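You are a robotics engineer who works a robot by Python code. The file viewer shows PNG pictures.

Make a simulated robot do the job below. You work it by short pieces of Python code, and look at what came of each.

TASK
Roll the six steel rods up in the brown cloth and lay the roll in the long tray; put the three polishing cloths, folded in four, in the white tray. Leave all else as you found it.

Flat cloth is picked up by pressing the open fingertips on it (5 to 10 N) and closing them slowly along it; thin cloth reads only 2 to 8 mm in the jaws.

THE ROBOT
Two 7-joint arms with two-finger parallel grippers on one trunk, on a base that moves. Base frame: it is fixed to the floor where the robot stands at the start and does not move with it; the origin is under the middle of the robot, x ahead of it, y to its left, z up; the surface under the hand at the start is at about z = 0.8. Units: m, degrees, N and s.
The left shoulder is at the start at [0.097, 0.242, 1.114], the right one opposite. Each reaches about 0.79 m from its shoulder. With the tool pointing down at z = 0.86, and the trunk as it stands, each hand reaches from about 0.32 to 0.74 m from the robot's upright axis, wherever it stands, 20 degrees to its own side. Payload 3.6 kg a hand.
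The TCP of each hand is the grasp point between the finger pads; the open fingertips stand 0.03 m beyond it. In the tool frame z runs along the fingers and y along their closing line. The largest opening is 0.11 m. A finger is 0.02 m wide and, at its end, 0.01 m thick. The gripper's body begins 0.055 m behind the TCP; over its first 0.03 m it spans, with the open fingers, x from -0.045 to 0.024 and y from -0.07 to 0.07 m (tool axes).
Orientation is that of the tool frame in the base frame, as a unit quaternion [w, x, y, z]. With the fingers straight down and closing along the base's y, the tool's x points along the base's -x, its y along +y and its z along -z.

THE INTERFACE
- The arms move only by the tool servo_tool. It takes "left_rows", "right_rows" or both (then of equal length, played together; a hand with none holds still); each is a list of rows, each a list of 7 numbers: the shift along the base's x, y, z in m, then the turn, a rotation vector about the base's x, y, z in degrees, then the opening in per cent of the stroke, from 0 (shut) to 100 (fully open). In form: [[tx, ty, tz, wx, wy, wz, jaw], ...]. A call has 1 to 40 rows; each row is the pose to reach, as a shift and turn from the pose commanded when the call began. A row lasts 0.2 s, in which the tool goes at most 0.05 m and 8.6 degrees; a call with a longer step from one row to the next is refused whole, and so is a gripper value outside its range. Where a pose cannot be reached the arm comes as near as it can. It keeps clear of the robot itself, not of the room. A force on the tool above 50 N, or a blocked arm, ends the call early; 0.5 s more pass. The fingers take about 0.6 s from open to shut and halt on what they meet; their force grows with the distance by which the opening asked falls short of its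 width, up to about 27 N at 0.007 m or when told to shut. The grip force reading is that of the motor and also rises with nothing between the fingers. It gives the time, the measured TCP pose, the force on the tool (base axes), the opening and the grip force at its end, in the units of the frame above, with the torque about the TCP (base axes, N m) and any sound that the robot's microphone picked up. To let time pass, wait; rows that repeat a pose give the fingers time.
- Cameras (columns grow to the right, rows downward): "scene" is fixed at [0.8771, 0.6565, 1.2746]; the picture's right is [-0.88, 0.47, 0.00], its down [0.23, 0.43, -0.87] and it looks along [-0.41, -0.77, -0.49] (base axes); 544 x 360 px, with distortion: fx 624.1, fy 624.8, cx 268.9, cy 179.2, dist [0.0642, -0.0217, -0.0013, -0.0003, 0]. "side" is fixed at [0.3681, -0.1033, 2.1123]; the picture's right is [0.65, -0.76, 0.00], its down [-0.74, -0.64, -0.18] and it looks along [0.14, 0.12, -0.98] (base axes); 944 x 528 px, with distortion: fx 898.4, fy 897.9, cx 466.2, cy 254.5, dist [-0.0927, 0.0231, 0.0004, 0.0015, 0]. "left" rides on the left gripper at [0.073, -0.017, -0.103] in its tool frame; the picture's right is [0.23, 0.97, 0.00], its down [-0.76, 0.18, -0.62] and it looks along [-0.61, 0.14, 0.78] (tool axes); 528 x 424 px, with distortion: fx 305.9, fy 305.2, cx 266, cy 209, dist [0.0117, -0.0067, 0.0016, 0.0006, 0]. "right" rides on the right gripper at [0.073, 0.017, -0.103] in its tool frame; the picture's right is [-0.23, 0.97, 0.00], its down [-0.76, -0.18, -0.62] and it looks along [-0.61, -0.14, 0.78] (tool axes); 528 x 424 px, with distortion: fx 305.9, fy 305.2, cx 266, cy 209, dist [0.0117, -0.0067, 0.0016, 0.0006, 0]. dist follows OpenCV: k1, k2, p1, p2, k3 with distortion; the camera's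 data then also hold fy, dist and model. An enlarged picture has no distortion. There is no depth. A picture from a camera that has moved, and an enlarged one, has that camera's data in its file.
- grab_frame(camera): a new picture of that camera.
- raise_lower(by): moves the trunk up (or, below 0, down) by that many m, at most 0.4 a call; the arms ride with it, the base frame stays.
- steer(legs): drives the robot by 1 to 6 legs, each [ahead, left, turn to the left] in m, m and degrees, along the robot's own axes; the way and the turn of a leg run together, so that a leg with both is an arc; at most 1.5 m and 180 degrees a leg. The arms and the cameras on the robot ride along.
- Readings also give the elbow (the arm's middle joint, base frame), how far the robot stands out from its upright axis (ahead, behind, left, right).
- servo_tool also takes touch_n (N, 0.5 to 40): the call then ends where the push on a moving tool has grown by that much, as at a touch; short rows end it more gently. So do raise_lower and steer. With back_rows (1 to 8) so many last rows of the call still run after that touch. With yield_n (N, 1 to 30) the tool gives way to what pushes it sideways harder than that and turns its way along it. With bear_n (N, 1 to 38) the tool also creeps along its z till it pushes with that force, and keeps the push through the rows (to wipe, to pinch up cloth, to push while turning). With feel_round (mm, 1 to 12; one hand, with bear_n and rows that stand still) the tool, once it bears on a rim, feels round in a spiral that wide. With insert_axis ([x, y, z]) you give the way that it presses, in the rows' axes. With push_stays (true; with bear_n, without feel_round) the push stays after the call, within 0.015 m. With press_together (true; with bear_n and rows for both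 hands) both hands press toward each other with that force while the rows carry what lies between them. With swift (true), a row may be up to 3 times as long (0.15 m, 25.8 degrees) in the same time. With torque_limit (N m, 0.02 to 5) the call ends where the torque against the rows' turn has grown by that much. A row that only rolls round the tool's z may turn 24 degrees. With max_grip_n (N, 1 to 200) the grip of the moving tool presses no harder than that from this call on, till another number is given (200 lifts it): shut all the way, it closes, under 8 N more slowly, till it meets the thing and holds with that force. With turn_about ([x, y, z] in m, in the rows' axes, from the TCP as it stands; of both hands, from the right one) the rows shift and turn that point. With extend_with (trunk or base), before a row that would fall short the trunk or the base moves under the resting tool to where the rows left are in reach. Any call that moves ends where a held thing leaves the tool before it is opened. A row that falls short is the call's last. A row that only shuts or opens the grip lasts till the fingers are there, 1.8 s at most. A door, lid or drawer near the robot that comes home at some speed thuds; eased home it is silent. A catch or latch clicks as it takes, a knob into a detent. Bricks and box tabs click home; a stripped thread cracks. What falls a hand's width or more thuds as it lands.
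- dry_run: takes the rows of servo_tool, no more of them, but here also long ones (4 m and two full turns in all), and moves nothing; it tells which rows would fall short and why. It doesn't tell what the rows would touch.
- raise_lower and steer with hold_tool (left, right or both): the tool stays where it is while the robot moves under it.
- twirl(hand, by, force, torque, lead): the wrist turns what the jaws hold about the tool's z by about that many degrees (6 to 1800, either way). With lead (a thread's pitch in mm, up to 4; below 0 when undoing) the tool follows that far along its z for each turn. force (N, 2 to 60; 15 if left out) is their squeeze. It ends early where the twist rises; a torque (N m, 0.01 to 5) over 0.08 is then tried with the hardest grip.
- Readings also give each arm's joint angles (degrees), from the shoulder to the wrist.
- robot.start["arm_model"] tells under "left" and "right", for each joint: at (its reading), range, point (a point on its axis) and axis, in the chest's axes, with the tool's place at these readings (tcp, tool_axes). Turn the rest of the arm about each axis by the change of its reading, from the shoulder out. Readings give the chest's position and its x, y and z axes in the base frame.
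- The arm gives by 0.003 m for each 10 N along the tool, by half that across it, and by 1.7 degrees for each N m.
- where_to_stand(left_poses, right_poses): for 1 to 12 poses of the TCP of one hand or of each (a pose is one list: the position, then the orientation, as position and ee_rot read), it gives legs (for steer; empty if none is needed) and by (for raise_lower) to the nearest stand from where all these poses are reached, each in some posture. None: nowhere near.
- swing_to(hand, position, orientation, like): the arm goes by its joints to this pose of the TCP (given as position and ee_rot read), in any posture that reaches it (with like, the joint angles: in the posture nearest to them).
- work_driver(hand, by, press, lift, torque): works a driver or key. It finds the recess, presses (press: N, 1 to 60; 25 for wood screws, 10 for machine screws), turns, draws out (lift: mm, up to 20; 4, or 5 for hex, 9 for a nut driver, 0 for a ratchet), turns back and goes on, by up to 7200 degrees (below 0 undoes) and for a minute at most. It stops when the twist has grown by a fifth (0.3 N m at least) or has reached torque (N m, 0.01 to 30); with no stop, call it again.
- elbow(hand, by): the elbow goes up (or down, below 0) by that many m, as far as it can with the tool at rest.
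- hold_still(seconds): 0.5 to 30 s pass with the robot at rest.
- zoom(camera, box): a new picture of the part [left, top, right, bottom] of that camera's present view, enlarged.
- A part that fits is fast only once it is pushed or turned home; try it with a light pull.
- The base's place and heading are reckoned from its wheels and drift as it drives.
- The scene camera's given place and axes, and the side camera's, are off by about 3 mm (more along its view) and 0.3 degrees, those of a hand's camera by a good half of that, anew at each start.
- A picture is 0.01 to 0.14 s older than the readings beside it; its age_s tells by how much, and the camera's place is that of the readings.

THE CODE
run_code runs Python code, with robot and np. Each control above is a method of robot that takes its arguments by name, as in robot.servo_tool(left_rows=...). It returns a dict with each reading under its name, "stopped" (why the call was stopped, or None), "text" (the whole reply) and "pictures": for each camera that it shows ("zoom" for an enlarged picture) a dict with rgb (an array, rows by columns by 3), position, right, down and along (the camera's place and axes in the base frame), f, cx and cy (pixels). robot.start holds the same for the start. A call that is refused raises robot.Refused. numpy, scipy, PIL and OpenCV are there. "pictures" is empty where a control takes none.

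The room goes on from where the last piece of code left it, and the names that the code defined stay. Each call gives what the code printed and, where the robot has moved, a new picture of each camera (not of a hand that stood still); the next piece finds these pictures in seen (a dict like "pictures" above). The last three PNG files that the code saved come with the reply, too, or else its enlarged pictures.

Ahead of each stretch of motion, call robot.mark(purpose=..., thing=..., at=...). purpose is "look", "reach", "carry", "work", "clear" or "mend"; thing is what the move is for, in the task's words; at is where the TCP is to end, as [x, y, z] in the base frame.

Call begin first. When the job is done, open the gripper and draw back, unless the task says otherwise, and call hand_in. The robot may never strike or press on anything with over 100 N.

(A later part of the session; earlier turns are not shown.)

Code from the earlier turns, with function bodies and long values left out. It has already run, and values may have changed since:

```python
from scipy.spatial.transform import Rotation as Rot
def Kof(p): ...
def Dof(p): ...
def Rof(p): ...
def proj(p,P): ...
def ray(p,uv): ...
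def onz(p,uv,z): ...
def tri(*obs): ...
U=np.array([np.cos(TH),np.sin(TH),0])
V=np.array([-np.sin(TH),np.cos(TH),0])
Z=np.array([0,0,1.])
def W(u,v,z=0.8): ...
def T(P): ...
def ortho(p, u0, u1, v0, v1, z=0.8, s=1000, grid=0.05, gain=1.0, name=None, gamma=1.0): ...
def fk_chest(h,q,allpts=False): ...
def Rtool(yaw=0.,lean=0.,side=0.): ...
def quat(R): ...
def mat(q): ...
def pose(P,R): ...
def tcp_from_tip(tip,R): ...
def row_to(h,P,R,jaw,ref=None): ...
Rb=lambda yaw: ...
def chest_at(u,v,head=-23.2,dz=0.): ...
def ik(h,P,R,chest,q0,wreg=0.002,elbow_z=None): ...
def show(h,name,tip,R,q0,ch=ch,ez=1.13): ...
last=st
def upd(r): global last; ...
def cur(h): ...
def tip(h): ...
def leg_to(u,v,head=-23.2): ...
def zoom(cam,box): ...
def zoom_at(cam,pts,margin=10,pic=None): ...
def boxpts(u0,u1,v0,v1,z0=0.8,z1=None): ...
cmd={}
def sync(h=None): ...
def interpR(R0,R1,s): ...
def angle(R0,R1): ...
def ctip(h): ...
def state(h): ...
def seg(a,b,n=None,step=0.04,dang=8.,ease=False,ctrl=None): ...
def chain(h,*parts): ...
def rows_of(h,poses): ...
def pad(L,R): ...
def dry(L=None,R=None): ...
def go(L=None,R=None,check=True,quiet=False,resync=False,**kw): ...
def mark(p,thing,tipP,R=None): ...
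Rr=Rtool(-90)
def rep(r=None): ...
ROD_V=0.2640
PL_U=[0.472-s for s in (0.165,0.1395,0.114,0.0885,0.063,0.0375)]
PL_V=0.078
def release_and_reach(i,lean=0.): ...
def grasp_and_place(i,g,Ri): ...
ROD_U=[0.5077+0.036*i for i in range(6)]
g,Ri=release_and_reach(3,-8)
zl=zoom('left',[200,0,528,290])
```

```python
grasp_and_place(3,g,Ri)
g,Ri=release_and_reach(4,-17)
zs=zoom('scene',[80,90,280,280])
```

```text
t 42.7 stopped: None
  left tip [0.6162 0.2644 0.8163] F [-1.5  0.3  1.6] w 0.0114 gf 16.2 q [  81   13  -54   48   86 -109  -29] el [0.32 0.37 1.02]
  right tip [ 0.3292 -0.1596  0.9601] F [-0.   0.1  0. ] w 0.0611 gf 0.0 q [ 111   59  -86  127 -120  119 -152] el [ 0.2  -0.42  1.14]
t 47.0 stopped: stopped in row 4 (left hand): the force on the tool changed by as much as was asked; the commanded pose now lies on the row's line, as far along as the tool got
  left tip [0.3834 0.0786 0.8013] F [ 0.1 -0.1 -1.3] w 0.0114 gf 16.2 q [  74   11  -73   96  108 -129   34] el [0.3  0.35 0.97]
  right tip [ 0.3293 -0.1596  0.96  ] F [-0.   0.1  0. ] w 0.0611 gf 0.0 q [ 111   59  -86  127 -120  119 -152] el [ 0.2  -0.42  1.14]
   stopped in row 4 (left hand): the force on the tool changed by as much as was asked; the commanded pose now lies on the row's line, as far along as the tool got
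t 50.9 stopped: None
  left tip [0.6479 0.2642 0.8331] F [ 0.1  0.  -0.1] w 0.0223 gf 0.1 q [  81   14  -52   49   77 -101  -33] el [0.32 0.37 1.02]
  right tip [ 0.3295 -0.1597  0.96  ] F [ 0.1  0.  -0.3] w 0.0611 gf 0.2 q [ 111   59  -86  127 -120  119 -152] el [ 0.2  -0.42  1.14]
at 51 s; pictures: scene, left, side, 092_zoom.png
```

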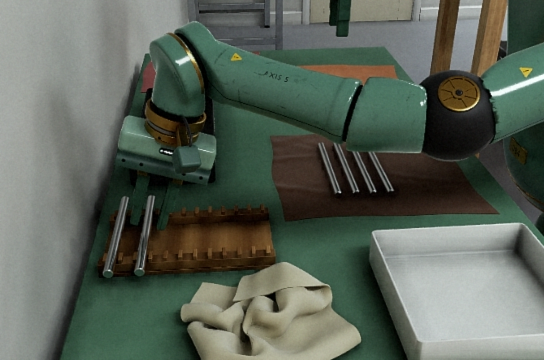

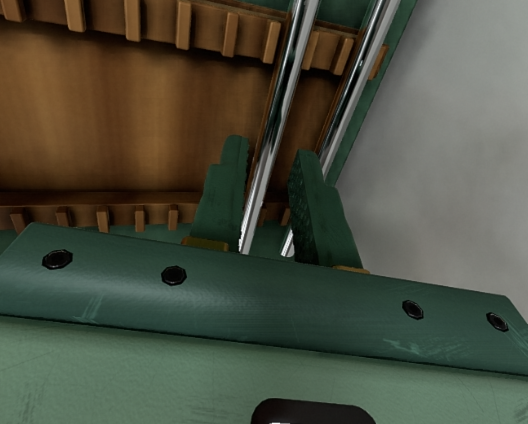

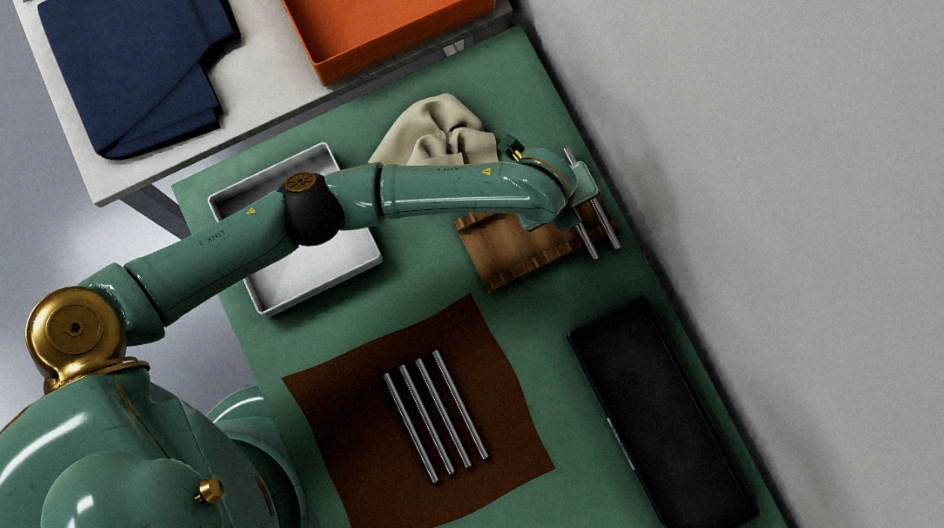

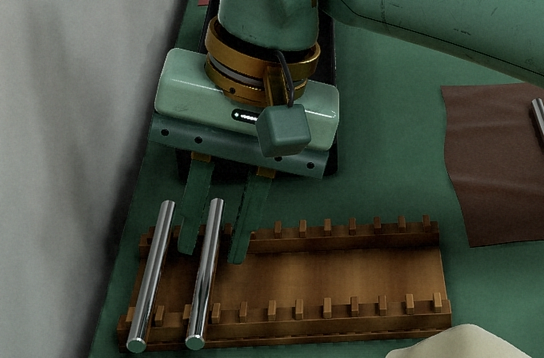

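```python
g=g-U*0.0007
grasp_and_place(4,g,Ri)
ROD_U[5]-=0.0008
g,Ri=release_and_reach(5,-25)
zs=zoom('scene',[70,110,220,280])
```

```text
t 52.3 stopped: None
  left tip [0.652  0.2644 0.816 ] F [-0.1 -0.1 -0.1] w 0.0115 gf 15.8 q [ 80  12 -52  46  74 -97 -36] el [0.32 0.36 1.01]
  right tip [ 0.3294 -0.1597  0.96  ] F [ 0.   0.  -0.1] w 0.0611 gf 0.0 q [ 111   59  -86  127 -120  119 -152] el [ 0.2  -0.42  1.14]
t 56.6 stopped: stopped in row 4 (left hand): the force on the tool changed by as much as was asked; the commanded pose now lies on the row's line, as far along as the tool got
  left tip [0.4092 0.0777 0.8008] F [ 0.3  0.  -1. ] w 0.0115 gf 16.6 q [  72    9  -69   89  107 -131   30] el [0.3  0.34 0.97]
  right tip [ 0.3294 -0.1596  0.96  ] F [-0.1 -0.   0. ] w 0.0611 gf 0.2 q [ 111   59  -86  127 -120  119 -152] el [ 0.2  -0.42  1.14]
   stopped in row 4 (left hand): the force on the tool changed by as much as was asked; the commanded pose now lies on the row's line, as far along as the tool got
t 60.6 stopped: None
  left tip [0.6806 0.2649 0.8332] F [ 0.  -0.1 -0.2] w 0.0225 gf 0.0 q [ 80  12 -51  46  67 -88 -39] el [0.32 0.36 1.02]
  right tip [ 0.3294 -0.1595  0.9601] F [ 0.2 -0.1 -0.1] w 0.0611 gf 0.0 q [ 111   59  -86  127 -120  118 -152] el [ 0.2  -0.42  1.14]
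at 61 s; pictures: scene, left, side, 104_zoom.png
```

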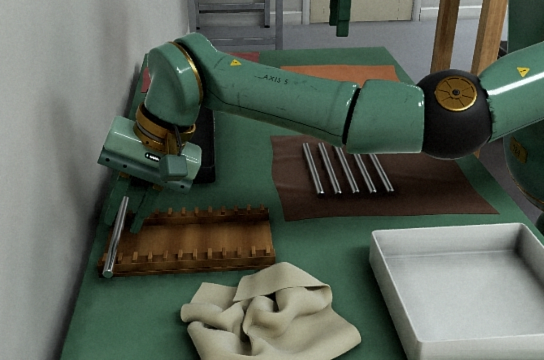

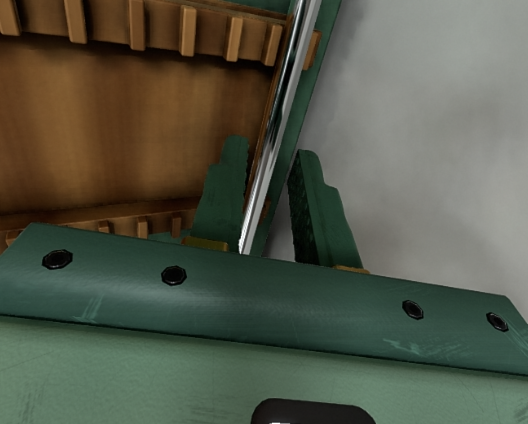

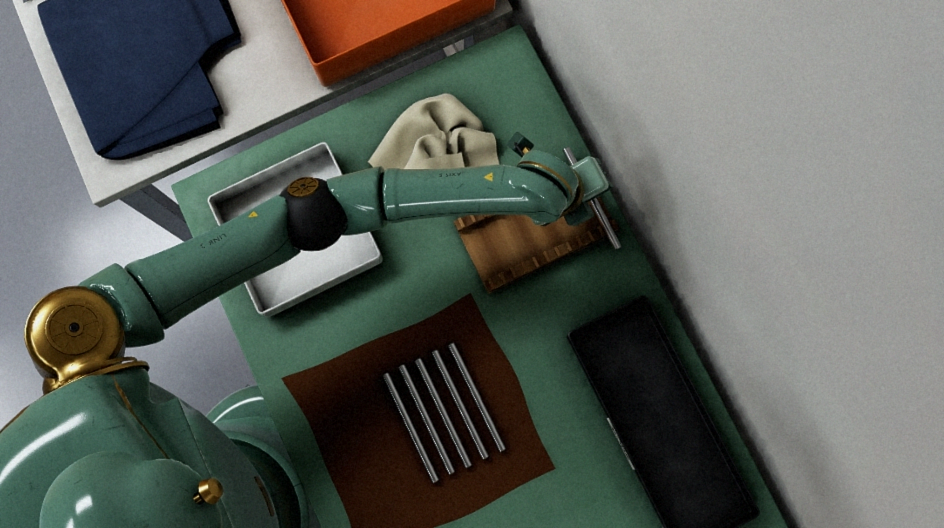

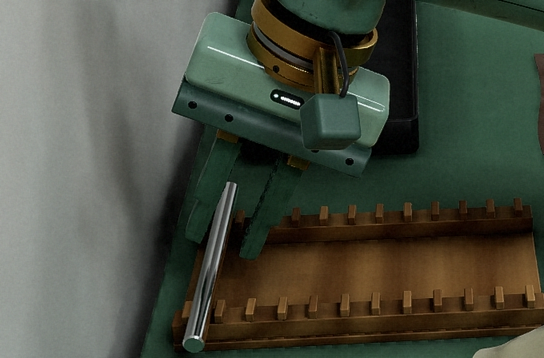

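```python
grasp_and_place(5,g,Ri)
print(last['chest position'],last['robot x, y, heading'])
```

```text
t 62.0 stopped: None
  left tip [0.688  0.2646 0.8161] F [ 0.3 -0.4 -0.1] w 0.0114 gf 16.6 q [ 81  10 -52  39  65 -83 -43] el [0.32 0.35 1.02]
  right tip [ 0.3295 -0.1597  0.9599] F [ 0.   0.  -0.2] w 0.0611 gf 0.1 q [ 111   59  -86  127 -120  118 -152] el [ 0.2  -0.42  1.14]
t 66.2 stopped: stopped in row 4 (left hand): the force on the tool changed by as much as was asked; the commanded pose now lies on the row's line, as far along as the tool got
  left tip [0.4345 0.0779 0.8016] F [-0.1 -0.  -1.4] w 0.0112 gf 16.0 q [  71    6  -64   83  104 -133   24] el [0.3  0.33 0.96]
  right tip [ 0.3293 -0.1596  0.96  ] F [-0.2  0.2 -0.2] w 0.0611 gf 0.1 q [ 111   59  -86  127 -120  118 -152] el [ 0.2  -0.42  1.14]
   stopped in row 4 (left hand): the force on the tool changed by as much as was asked; the commanded pose now lies on the row's line, as far along as the tool got
[0.0317, 0.0751, 1.119] [-0.0394, 0.1061, -23.9]
at 66 s; pictures: scene, left, side
```

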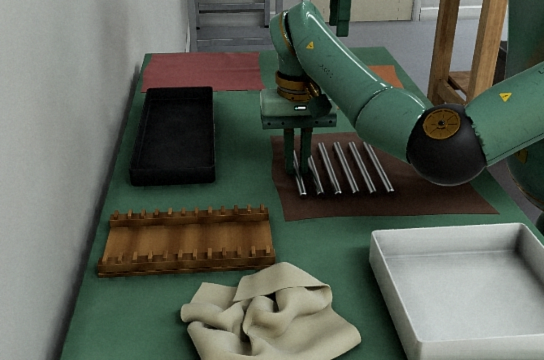

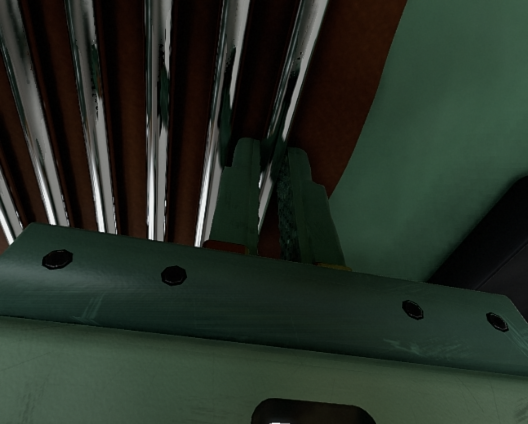

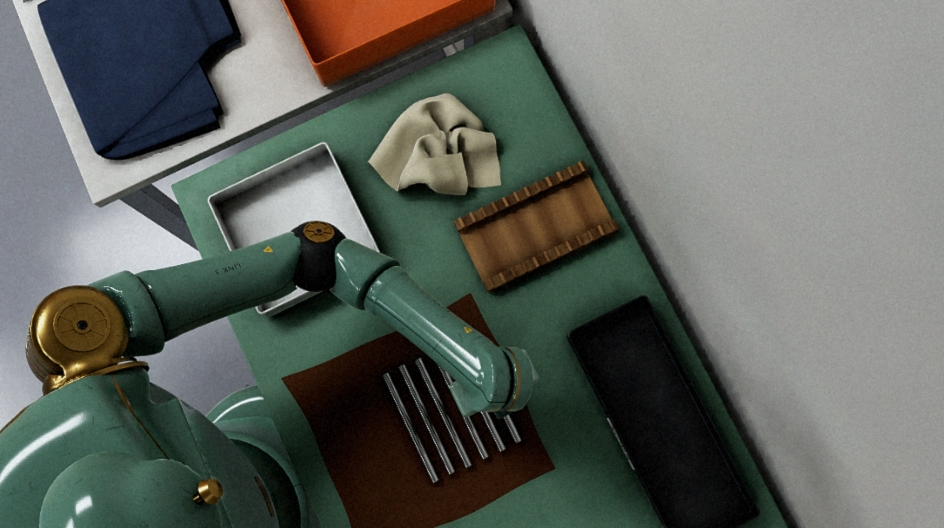

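```python
P=ctip('left')
mark('clear','steel rod 6',P+Z*0.06,Rr)
go(chain('left',((P,Rr,0.0165),dict(n=1)),((P+Z*0.018,Rr,0.0165),dict(n=2)),((P+Z*0.07+V*0.01,Rr,0.022),dict(n=2))),quiet=True)
Rf=Rtool(-179.9)
mark('reach','brown cloth',W(0.462,0.193,0.803),Rf)
upd(robot.steer(legs=[leg_to(-0.18,0.078)]));sync();rep()
print(T(np.array(last['robot x, y, heading'][:2]+[0])),last['robot x, y, heading'])
tl=W(0.462,0.194,0.85);tr=W(0.457,-0.040,0.85)
Rf=Rtool(180)
a=state('right')
mid=(W(0.37,-0.11,0.93),Rtool(-90),0.045)
R=seg(a,mid,n=12)+seg(mid,(tr,Rf,0.031),n=12)
L=seg(state('left'),(tl,Rf,0.031),n=16,ease=True,ctrl=[W(0.42,0.19,0.9)])
print(dry(L,R))
```

```text
t 69.3 stopped: None
  left tip [0.3315 0.0895 0.8728] F [-0.2 -0.1 -0.3] w 0.0223 gf 0.1 q [  82    9  -67   87  120 -137   33] el [0.21 0.34 1.02]
  right tip [ 0.2289 -0.1597  0.961 ] F [-0.1 -0.3  0.2] w 0.0611 gf 0.2 q [ 111   59  -86  127 -120  118 -152] el [ 0.1  -0.42  1.14]
[-0.1833  0.0783  0.    ] [-0.1376, 0.1442, -23.4]
right hand would fall short: row 24 (row 24: joint 7 at its end (1 is at the shoulder); short by 0.006 m and 171.0 degrees; another posture of the arm reaches the last pose; with extend_with the robot looks for a place from which the rows are in reach)
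at 69 s; pictures: scene, right, left, side
```

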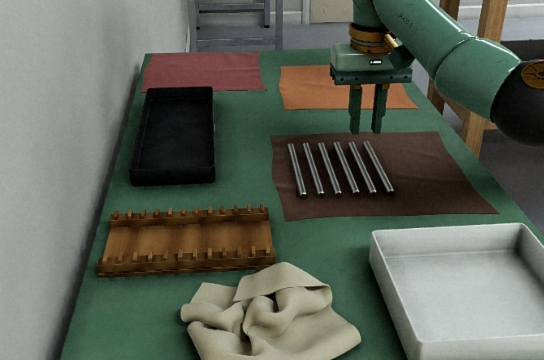

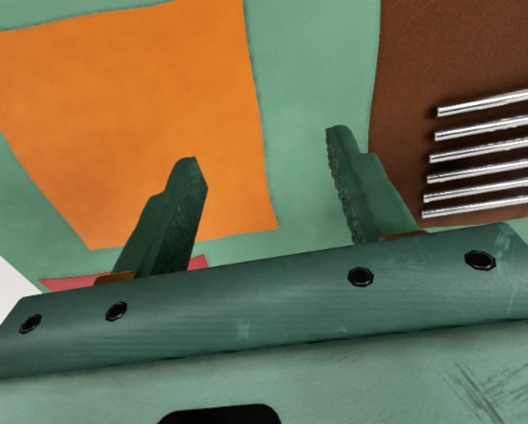

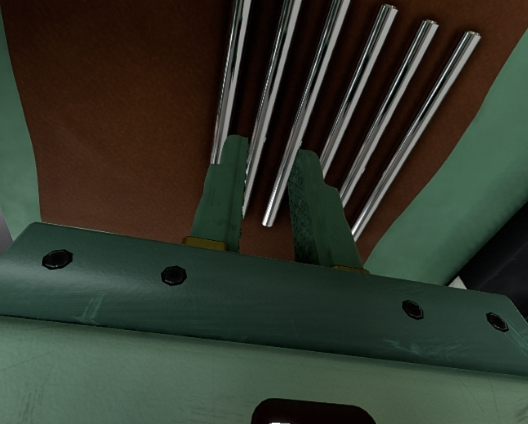

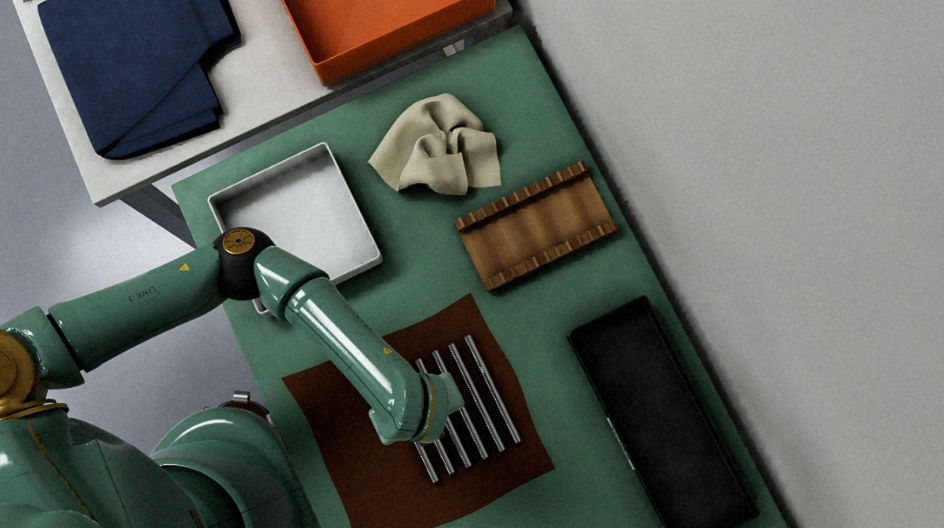

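```python
def rows_of(h,poses):
    P0,R0,_=cmd[h];rows=[];prev=np.zeros(3)
    for P,R,j in poses:
        rv=Rot.from_matrix(R@R0.T).as_rotvec();n=np.linalg.norm(rv)
        if n>1e-6:
            alt=rv*(1-2*np.pi/n)
            if np.linalg.norm(alt-prev)<np.linalg.norm(rv-prev): rv=alt
        prev=rv
        rows.append([float(x) for x in (tcp_from_tip(P,R)-P0)]+[float(x) for x in np.degrees(rv)]+[float(np.clip(j/0.11*100,0,100))])
    return rows
def with_yaw(poses,y0,y1,lean0=0,lean1=0):
    n=len(poses);return [(P,Rtool(y0+(y1-y0)*(i+1)/n,lean0+(lean1-lean0)*(i+1)/n),j) for i,(P,R,j) in enumerate(poses)]
R=with_yaw(seg(state('right'),(tr,Rf,0.031),n=22,ease=True,ctrl=[W(0.45,-0.13,0.93)]),0,-180)
print(dry(L,R))
go(L,R)
zl=zoom('left',[140,30,400,260]);zr=zoom('right',[140,30,400,260])
ortho(zl,0.38,0.50,0.12,0.26,z=0.801,s=5000,grid=0.01,name='a.png',gamma=0.6)
ortho(zr,0.38,0.50,-0.10,0.04,z=0.801,s=5000,grid=0.01,name='b.png',gamma=0.6)
```

```text
every row is in reach
Traceback (most recent call last):
  File "code22", line 16, in <module>
    go(L,R)
    ~~^^^^^
  File "code10", line 57, in go
    r=upd(robot.servo_tool(**kw))
          ~~~~~~~~~~~~~~~~^^^^^^
Refused: row 1 steps farther than a row can; nothing moved
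at 69 s; pictures: scene, side
```

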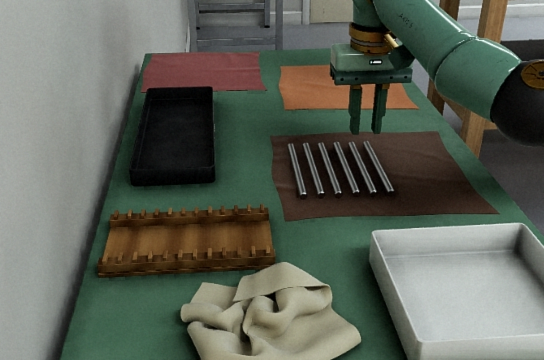

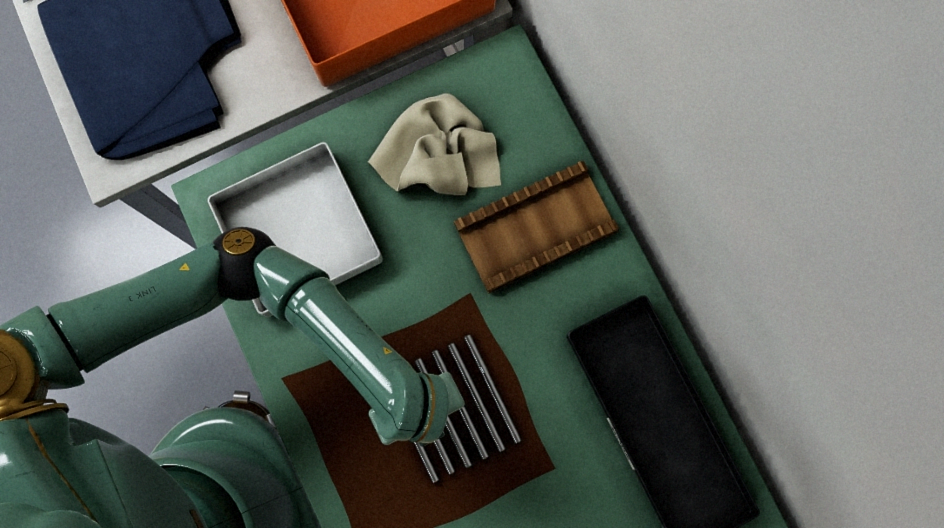

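```python
R=with_yaw(seg(state('right'),(tr,Rf,0.031),n=24,ease=True,ctrl=[W(0.45,-0.13,0.93)]),0,-180)
print(np.round(rows_of('right',R)[0],3),np.round(rows_of('left',L)[0],3))
go(L,R)
zl=zoom('left',[140,30,400,260]);zr=zoom('right',[140,30,400,260])
ortho(zl,0.38,0.50,0.12,0.26,z=0.801,s=5000,grid=0.01,name='a.png',gamma=0.6)
ortho(zr,0.38,0.50,-0.10,0.04,z=0.801,s=5000,grid=0.01,name='b.png',gamma=0.6)
```

```text
[ 0.005 -0.001 -0.001 -0.05   0.251 -8.103 54.074] [ 0.005  0.002  0.001  0.002 -0.008 -2.648 20.239]
t 74.6 stopped: None
  left tip [0.4628 0.1944 0.8494] F [ 0.2  0.2 -0.4] w 0.0313 gf 0.0 q [  79    5  -44   54   94 -135  -98] el [0.21 0.33 1.01]
  right tip [ 0.4575 -0.0396  0.8495] F [-0.   0.1  0.4] w 0.0319 gf 0.1 q [  92   14  -77   57 -142  113    4] el [ 0.22 -0.21  1.06]
at 75 s; pictures: scene, right, left, side, a.png, b.png
```

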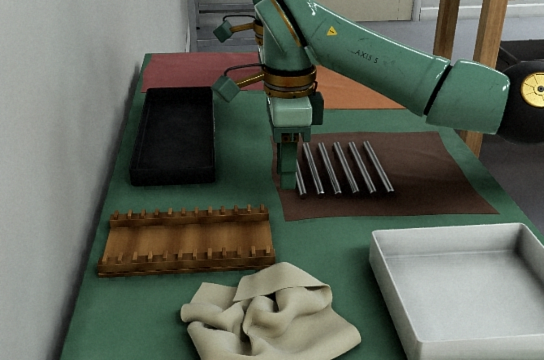

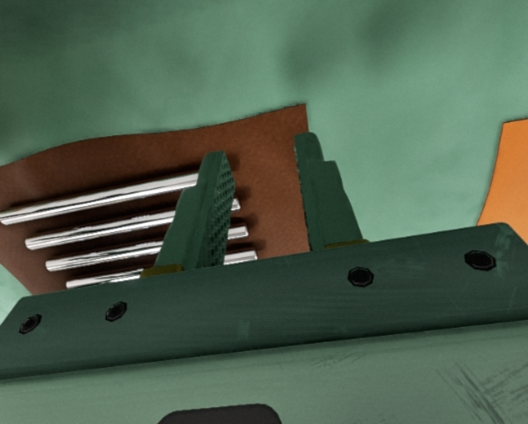

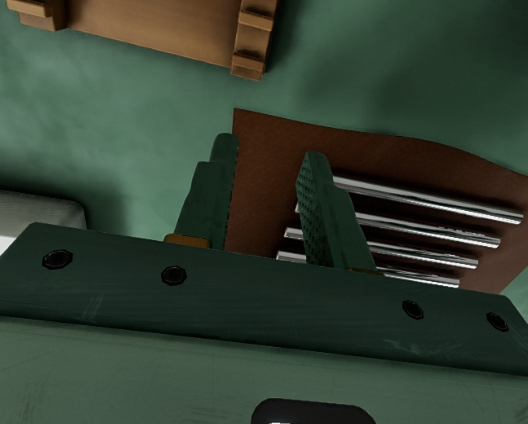

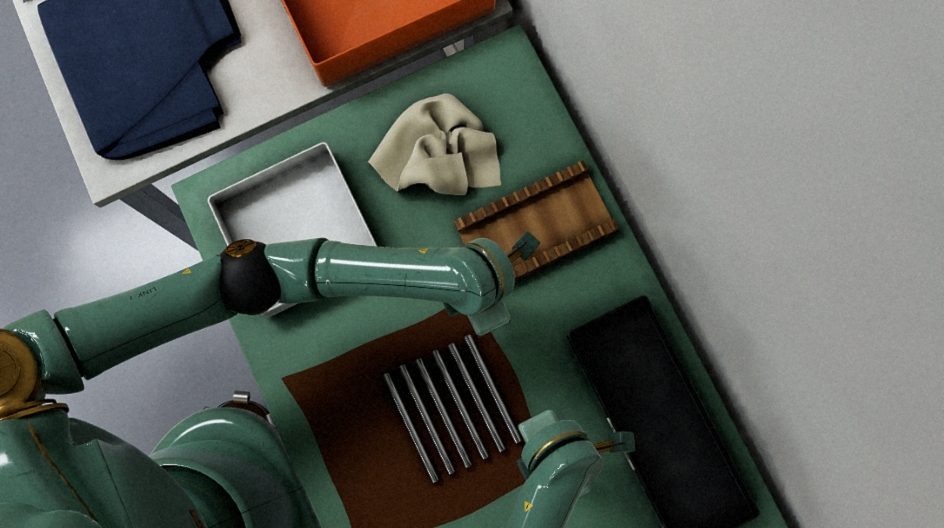

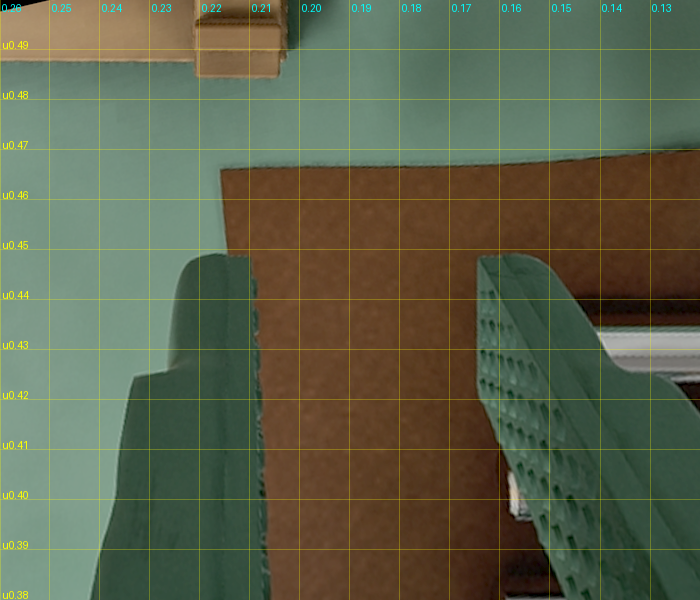

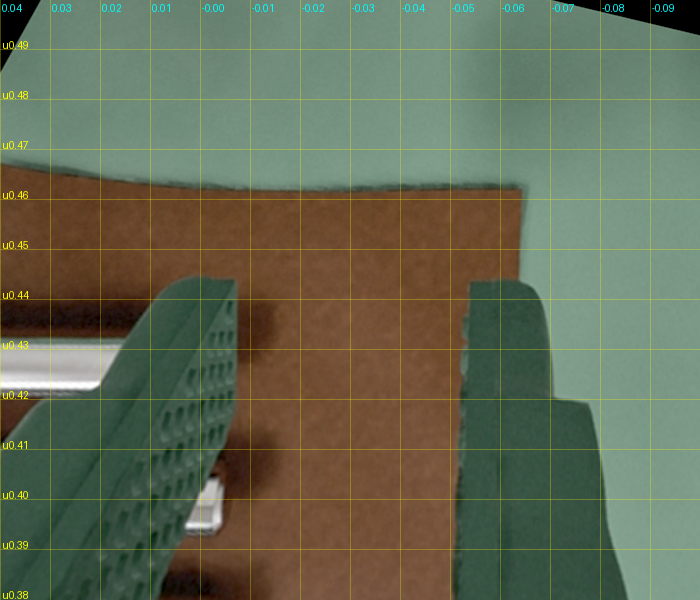

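```python
pl=W(0.4595,0.1935,0.8035);pr=W(0.455,-0.0435,0.8035)
L=chain('left',((pl,Rf,0.032),dict(n=3,ease=True)));R=chain('right',((pr,Rf,0.032),dict(n=3,ease=True)))
go(L,R,max_grip_n=200,quiet=True)
r=go([state('left')]*5,[state('right')]*5,bear_n=7)
print(r['text'])
```

```text
t 77.2 stopped: None
  left tip [0.4599 0.1937 0.7969] F [-1.3  0.2  9.7] w 0.0313 gf 0.0 q [  75    4  -45   51   85 -124 -106] el [0.2  0.32 0.99]
  right tip [ 0.4554 -0.0435  0.8012] F [-0.2 -0.4  6.7] w 0.0319 gf 0.1 q [  86   13  -77   55 -142  107    6] el [ 0.22 -0.21  1.04]
t: 77.2
left_position: [0.4989, -0.0032, 0.8269]
left_ee_rot: [-0.001, 0.98, -0.201, 0.001]
left_wrist_force: [-1.1, 0.7, 9.7]
left_mean force: [-0.21, 0.05, 3.58]
left_moment: [0.16, -0.02, 0.0]
left_grip_width: 0.0313
left_finger_force: 0.0
left_joint angles: [74.7, 4.3, -44.9, 50.7, 84.6, -124.4, -106.2]
left_elbow: [0.313, 0.2161, 0.9881]
right_position: [0.4012, -0.2194, 0.8312]
right_ee_rot: [-0.001, 0.979, -0.202, 0.003]
right_wrist_force: [-0.3, -0.3, 6.7]
right_mean force: [-0.28, -0.16, 4.55]
right_moment: [0.06, 0.0, 0.0]
right_grip_width: 0.0319
right_finger_force: 0.1
right_joint angles: [86.5, 13.1, -76.8, 54.6, -142.2, 107.1, 5.8]
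right_elbow: [0.1169, -0.2752, 1.037]
left joints allow a turn about the tool's z of: [60.0, -280.0]
right joints allow a turn about the tool's z of: [170.0, -180.0]
trunk travel left (down, up): [-0.232, 0.531]
robot x, y, heading: [-0.1376, 0.1443, -23.4]
stands out: [0.74, 0.32, 0.32, 0.36]
chest position: [-0.0652, 0.1129, 1.1194]
chest axes: [[0.8975, -0.3859, -0.2137], [0.395, 0.9187, 0.0001], [0.1962, -0.0845, 0.9769]]
at 77 s; pictures: scene, right, left, side
```

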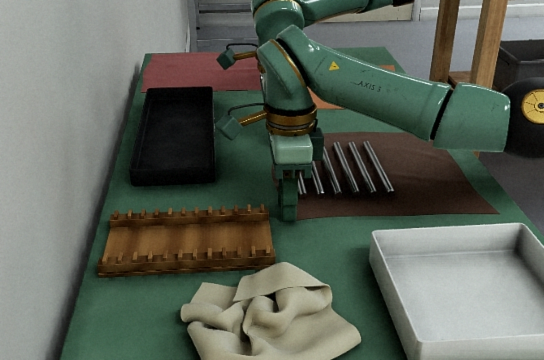

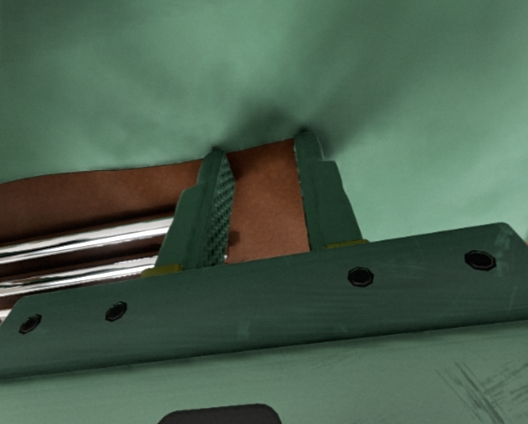

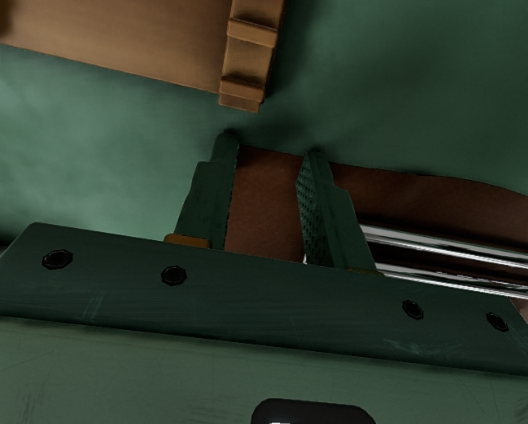

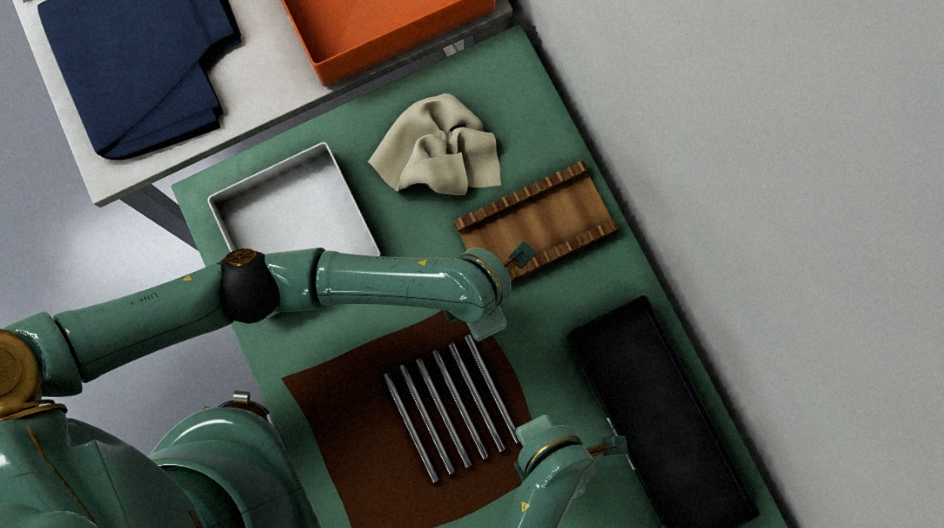

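```python
def sync_contact(h):
    P,R=cur(h);F=np.array(last[h+'_wrist_force'])
    fz=F@R[:,2];Fa=F-fz*R[:,2]
    cmd[h]=[P-0.0003*fz*R[:,2]-0.00015*Fa,cmd[h][1],cmd[h][2]]
def closing(h,shift,stepw=0.0045):
    P,R,j=state(h);n=int(round(j/stepw));out=[]
    for i in range(1,n+1):
        s=i/n;out.append((P+np.array(shift)*min(1,s/0.92),R,j*(1-s)))
    return out+[out[-1]]
for h in ('left','right'): sync_contact(h)
mark('work','brown cloth',W(0.4595,0.181,0.798),Rf)
go(closing('left',-V*0.0125),closing('right',V*0.0125),bear_n=7,check=False)
zl=zoom('left',[190,90,370,250]);zr=zoom('right',[170,90,350,250])
```

```text
t 84.0 stopped: None
  left tip [0.46   0.1808 0.7971] F [-0.7  0.9  5.7] w 0.0021 gf 8.2 q [  75    3  -45   50   84 -124 -106] el [0.2  0.31 0.99]
  right tip [ 0.4551 -0.0312  0.8011] F [-0.9 -0.8  9.2] w 0.0076 gf 15.1 q [  87   11  -77   53 -142  107    6] el [ 0.22 -0.2   1.04]
at 84 s; pictures: scene, right, left, side, 133_zoom.png, 134_zoom.png
```

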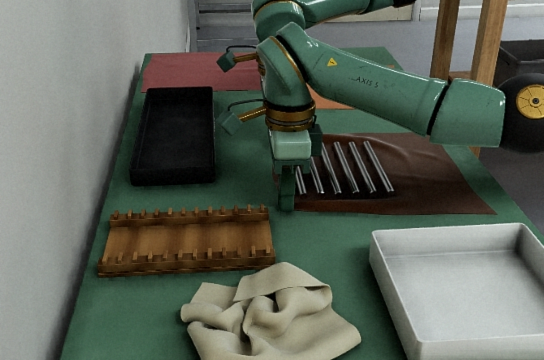

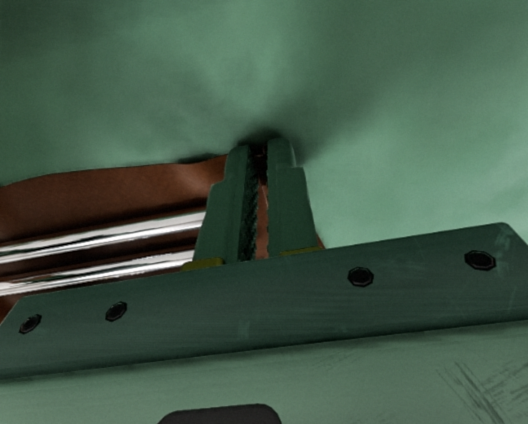

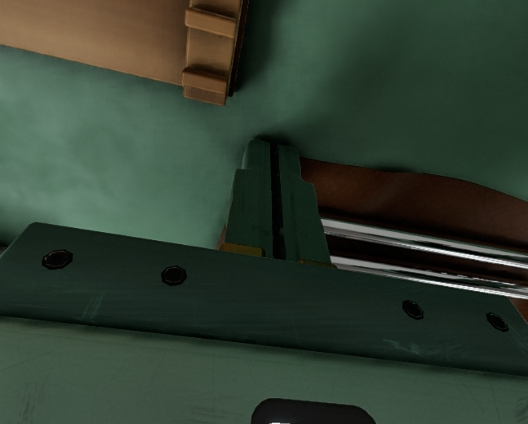

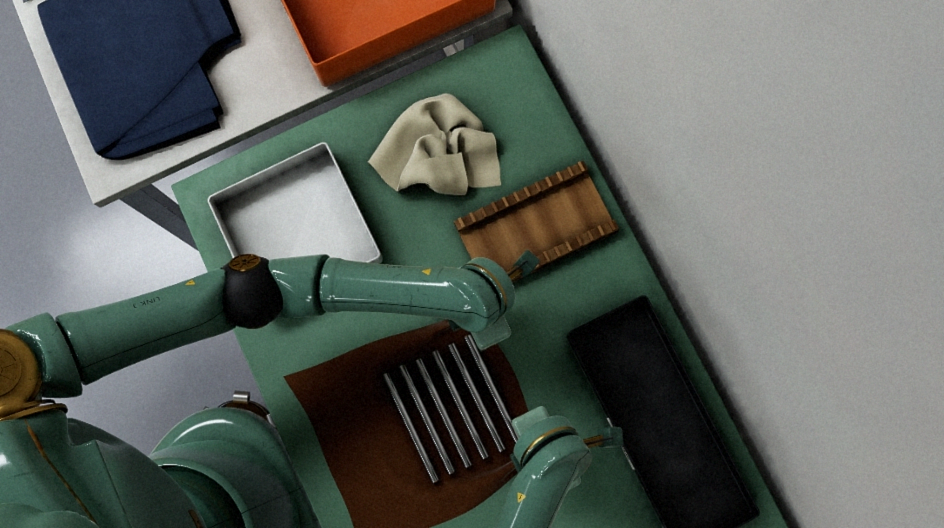

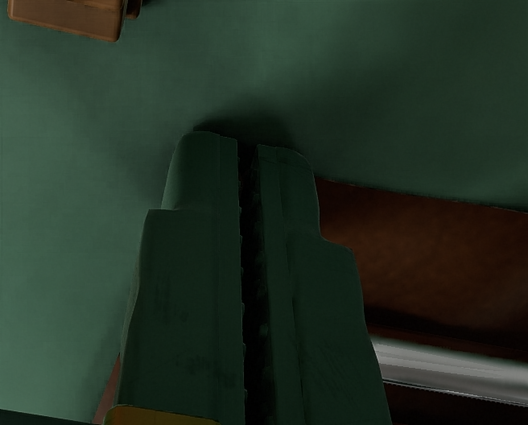

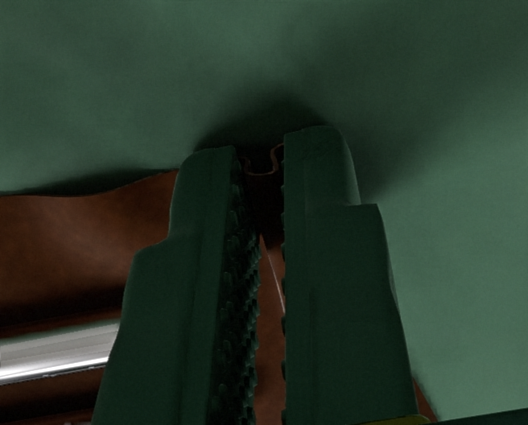

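```python
for h in ('left','right'): sync_contact(h)
ZT={'left':0.7975,'right':0.8015}   # told height of the table top for each arm
E0={'left':0.4665,'right':0.462};VH={'left':0.181,'right':-0.031}
def FP(h,s,hh,dv=0.): return W(E0[h]-s,VH[h]+(dv if h=='left' else -dv),ZT[h]+hh)
def both(f): return f('left'),f('right')
mark('work','brown cloth',FP('left',0.18,0.005),Rtool(180,-45))
L,R=both(lambda h:chain(h,((FP(h,0.040,0.036),Rtool(180,-25),0.0),dict(n=6))))
go(L,R)
zl=zoom('left',[150,60,420,270]);zr=zoom('right',[110,60,380,270]);zs=zoom('scene',[250,110,450,240])
```

```text
t 85.7 stopped: None
  left tip [0.4272 0.1818 0.8312] F [ 0.5  0.  -0.6] w 0.0021 gf 7.4 q [  61   17  -49   96   71 -122  -89] el [0.16 0.39 0.93]
  right tip [ 0.4218 -0.0306  0.8364] F [-1.2 -0.4  0.1] w 0.0076 gf 14.3 q [  92   29  -90   97 -151   92   45] el [ 0.2  -0.29  1.06]
at 86 s; pictures: scene, right, left, side, 138_zoom.png, 139_zoom.png, 140_zoom.png
```

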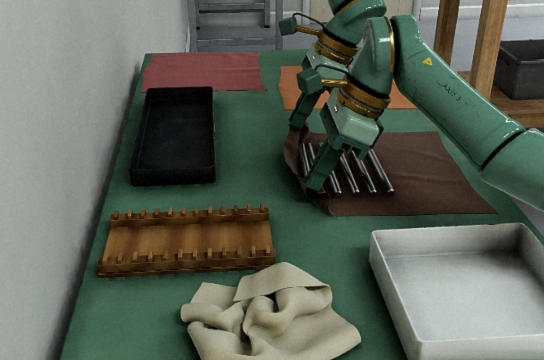

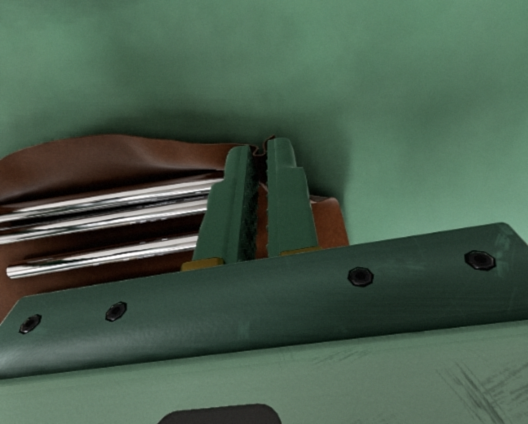

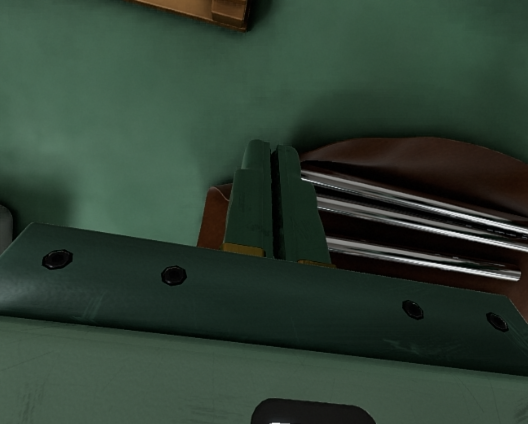

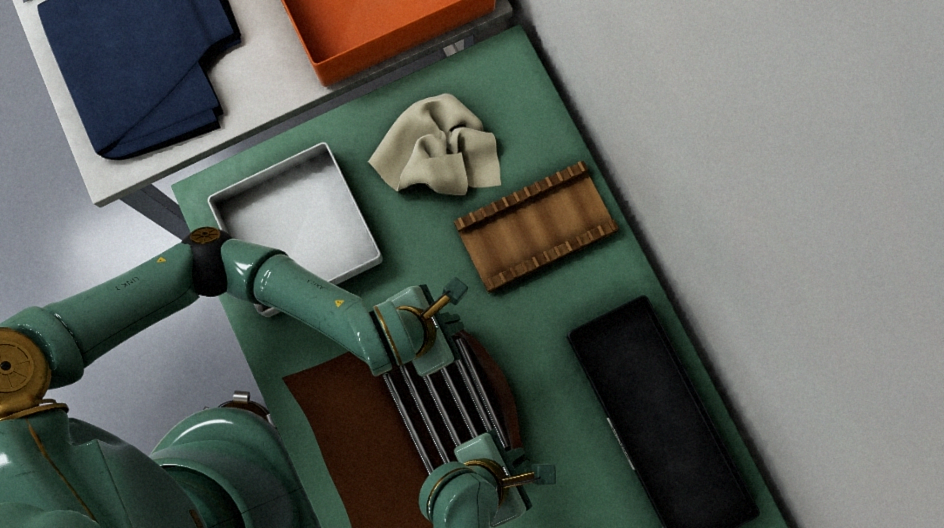

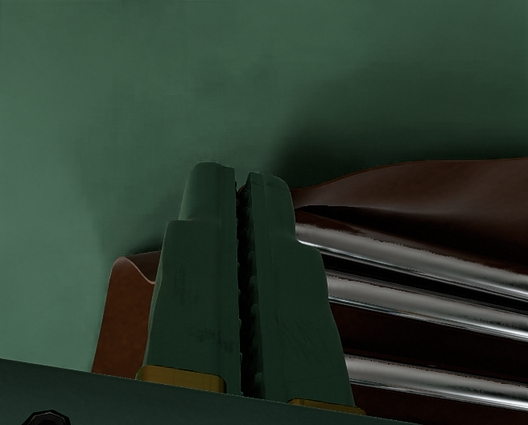

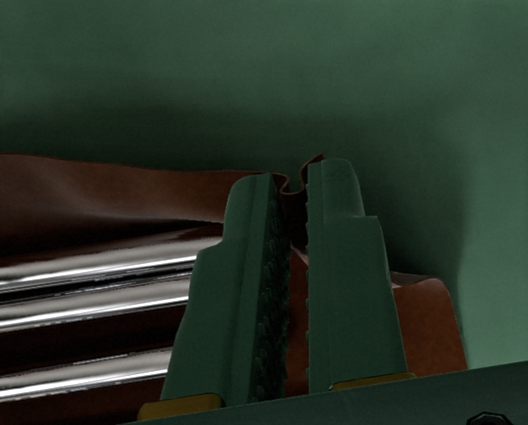

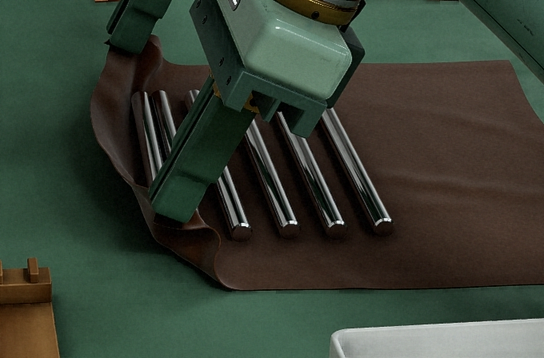

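```python
upd(robot.elbow(hand='left',by=0.16));rep()
L,R=both(lambda h:chain(h,((FP(h,0.085,0.072,0.003),Rtool(180,-40),0.0),dict(n=8))))
go(L,R)
zl=zoom('left',[150,60,528,300]);zr=zoom('right',[0,60,380,300]);zs=zoom('scene',[260,90,460,230])
```

```text
t 87.7 stopped: None
  left tip [0.4273 0.182  0.8308] F [-0.3 -0.1  0. ] w 0.0021 gf 6.9 q [  99   27 -100   95   85  -84  -80] el [0.21 0.43 1.09]
  right tip [ 0.4222 -0.0304  0.8359] F [-1.3 -0.   0. ] w 0.0076 gf 14.8 q [  92   29  -90   97 -151   92   45] el [ 0.2  -0.29  1.06]
t 89.9 stopped: None
  left tip [0.3818 0.1838 0.8673] F [-0.2 -0.4 -0.3] w 0.0021 gf 7.0 q [ 100   33 -103  118   69  -94  -57] el [0.19 0.46 1.1 ]
  right tip [ 0.3776 -0.034   0.8719] F [-2.1 -0.5 -0.1] w 0.0076 gf 14.7 q [ 106   32 -109  119 -164   91   72] el [ 0.19 -0.31  1.13]
at 90 s; pictures: scene, right, left, side, 145_zoom.png, 146_zoom.png, 147_zoom.png
```

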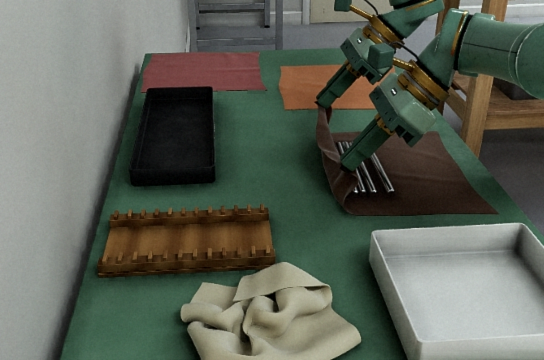

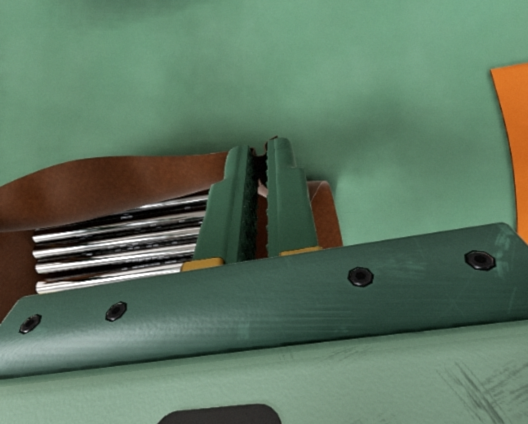

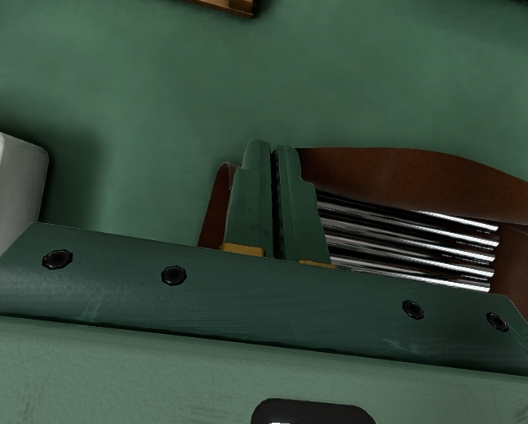

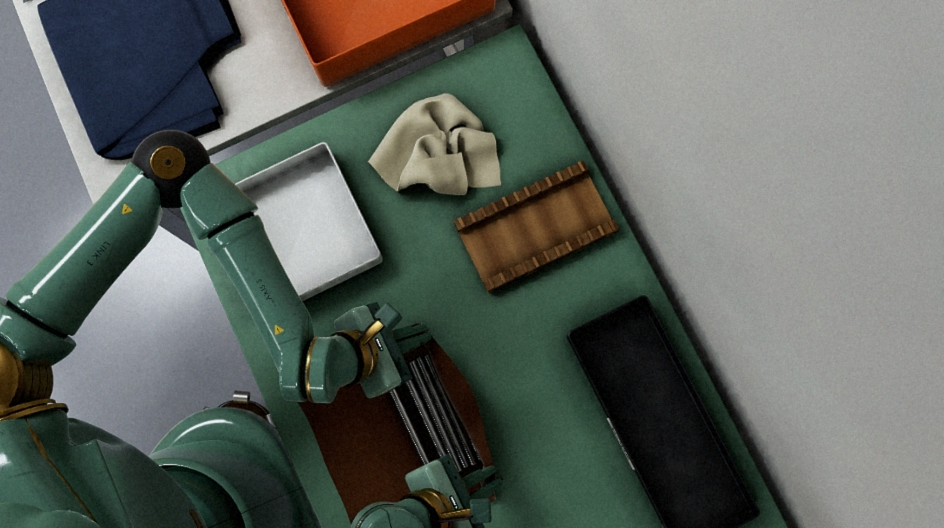

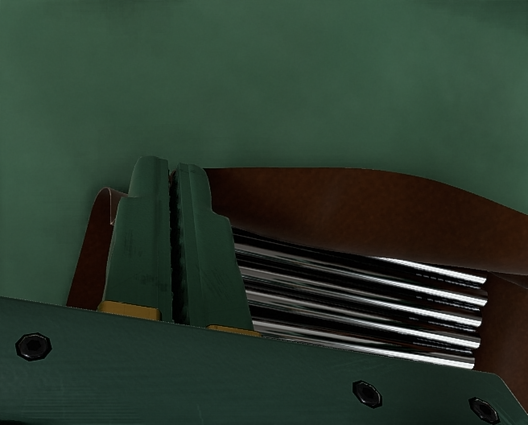

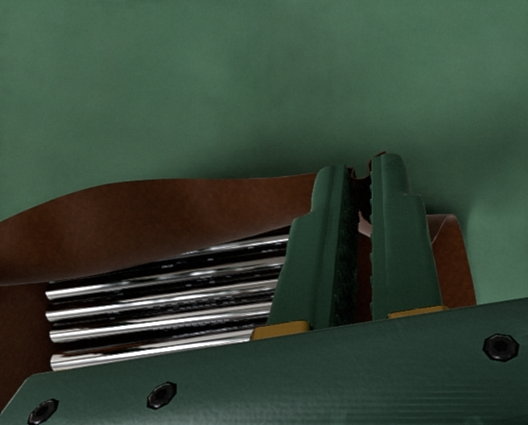

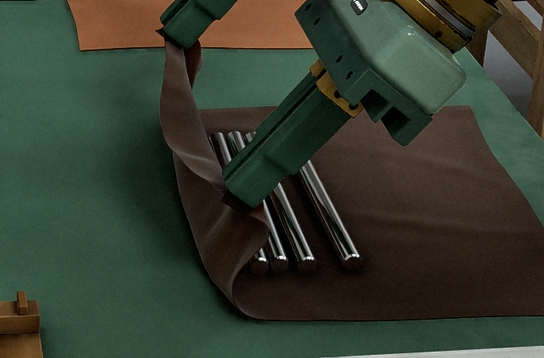

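```python
L,R=both(lambda h:chain(h,((FP(h,0.155,0.026,0.004),Rtool(180,-42),0.0),dict(n=11,ctrl=[FP(h,0.135,0.07,0.004)]))))
print(dry(L,R))
go(L,R)
zl=zoom('left',[150,30,528,300]);zr=zoom('right',[0,30,380,300]);zs=zoom('scene',[290,110,470,230])
```

```text
right hand would fall short: row 11 (row 11: joint 3, 5 at its end (1 is at the shoulder); short by 0.006 m and 0.0 degrees; another posture of the arm reaches the last pose; with extend_with the robot looks for a place from which the rows are in reach)
Traceback (most recent call last):
  File "code28", line 4, in <module>
    go(L,R)
    ~~^^^^^
  File "code10", line 54, in go
    if 'short' in t: raise RuntimeError(t)
                     ^^^^^^^^^^^^^^^^^^^^^
RuntimeError: right hand would fall short: row 11 (row 11: joint 3, 5 at its end (1 is at the shoulder); short by 0.006 m and 0.0 degrees; another posture of the arm reaches the last pose; with extend_with the robot looks for a place from which the rows are in reach)
at 90 s; pictures: scene, side
```

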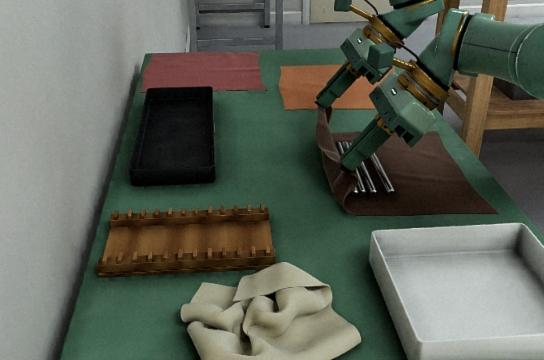

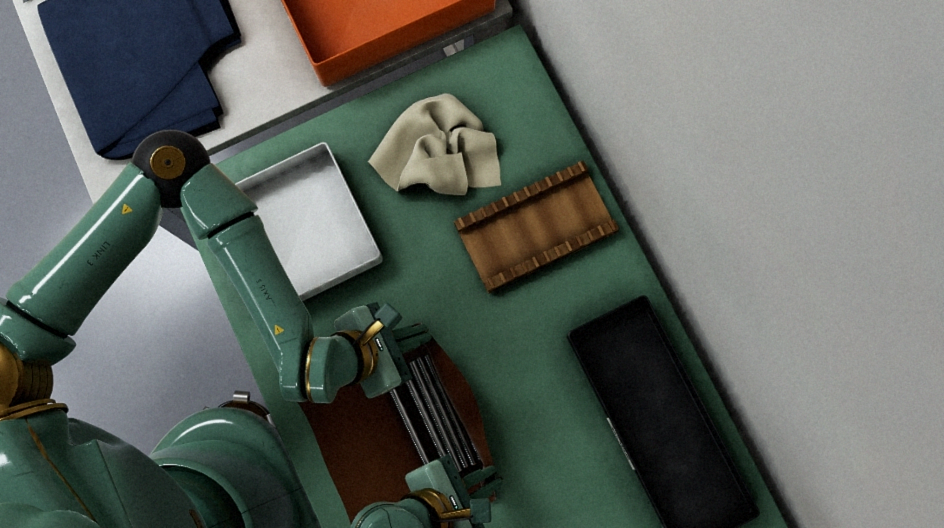

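```python
L,R=both(lambda h:chain(h,((FP(h,0.155,0.026,0.004),Rtool(180,-34),0.0),dict(n=11,ctrl=[FP(h,0.135,0.07,0.004)]))))
go(L,R)
zl=zoom('left',[150,30,528,300]);zr=zoom('right',[0,30,380,300]);zs=zoom('scene',[290,110,470,230])
```

```text
t 92.8 stopped: None
  left tip [0.3115 0.1855 0.8215] F [ 0.2 -0.  -0.4] w 0.0021 gf 7.5 q [  96   33 -107  126   70  -99  -47] el [0.19 0.47 1.08]
  right tip [ 0.3072 -0.0347  0.8264] F [-2.1 -0.2  0.3] w 0.0076 gf 14.5 q [ 108   30 -119  128 -164   90   85] el [ 0.2  -0.3   1.13]
at 93 s; pictures: scene, right, left, side, 154_zoom.png, 155_zoom.png, 156_zoom.png
```

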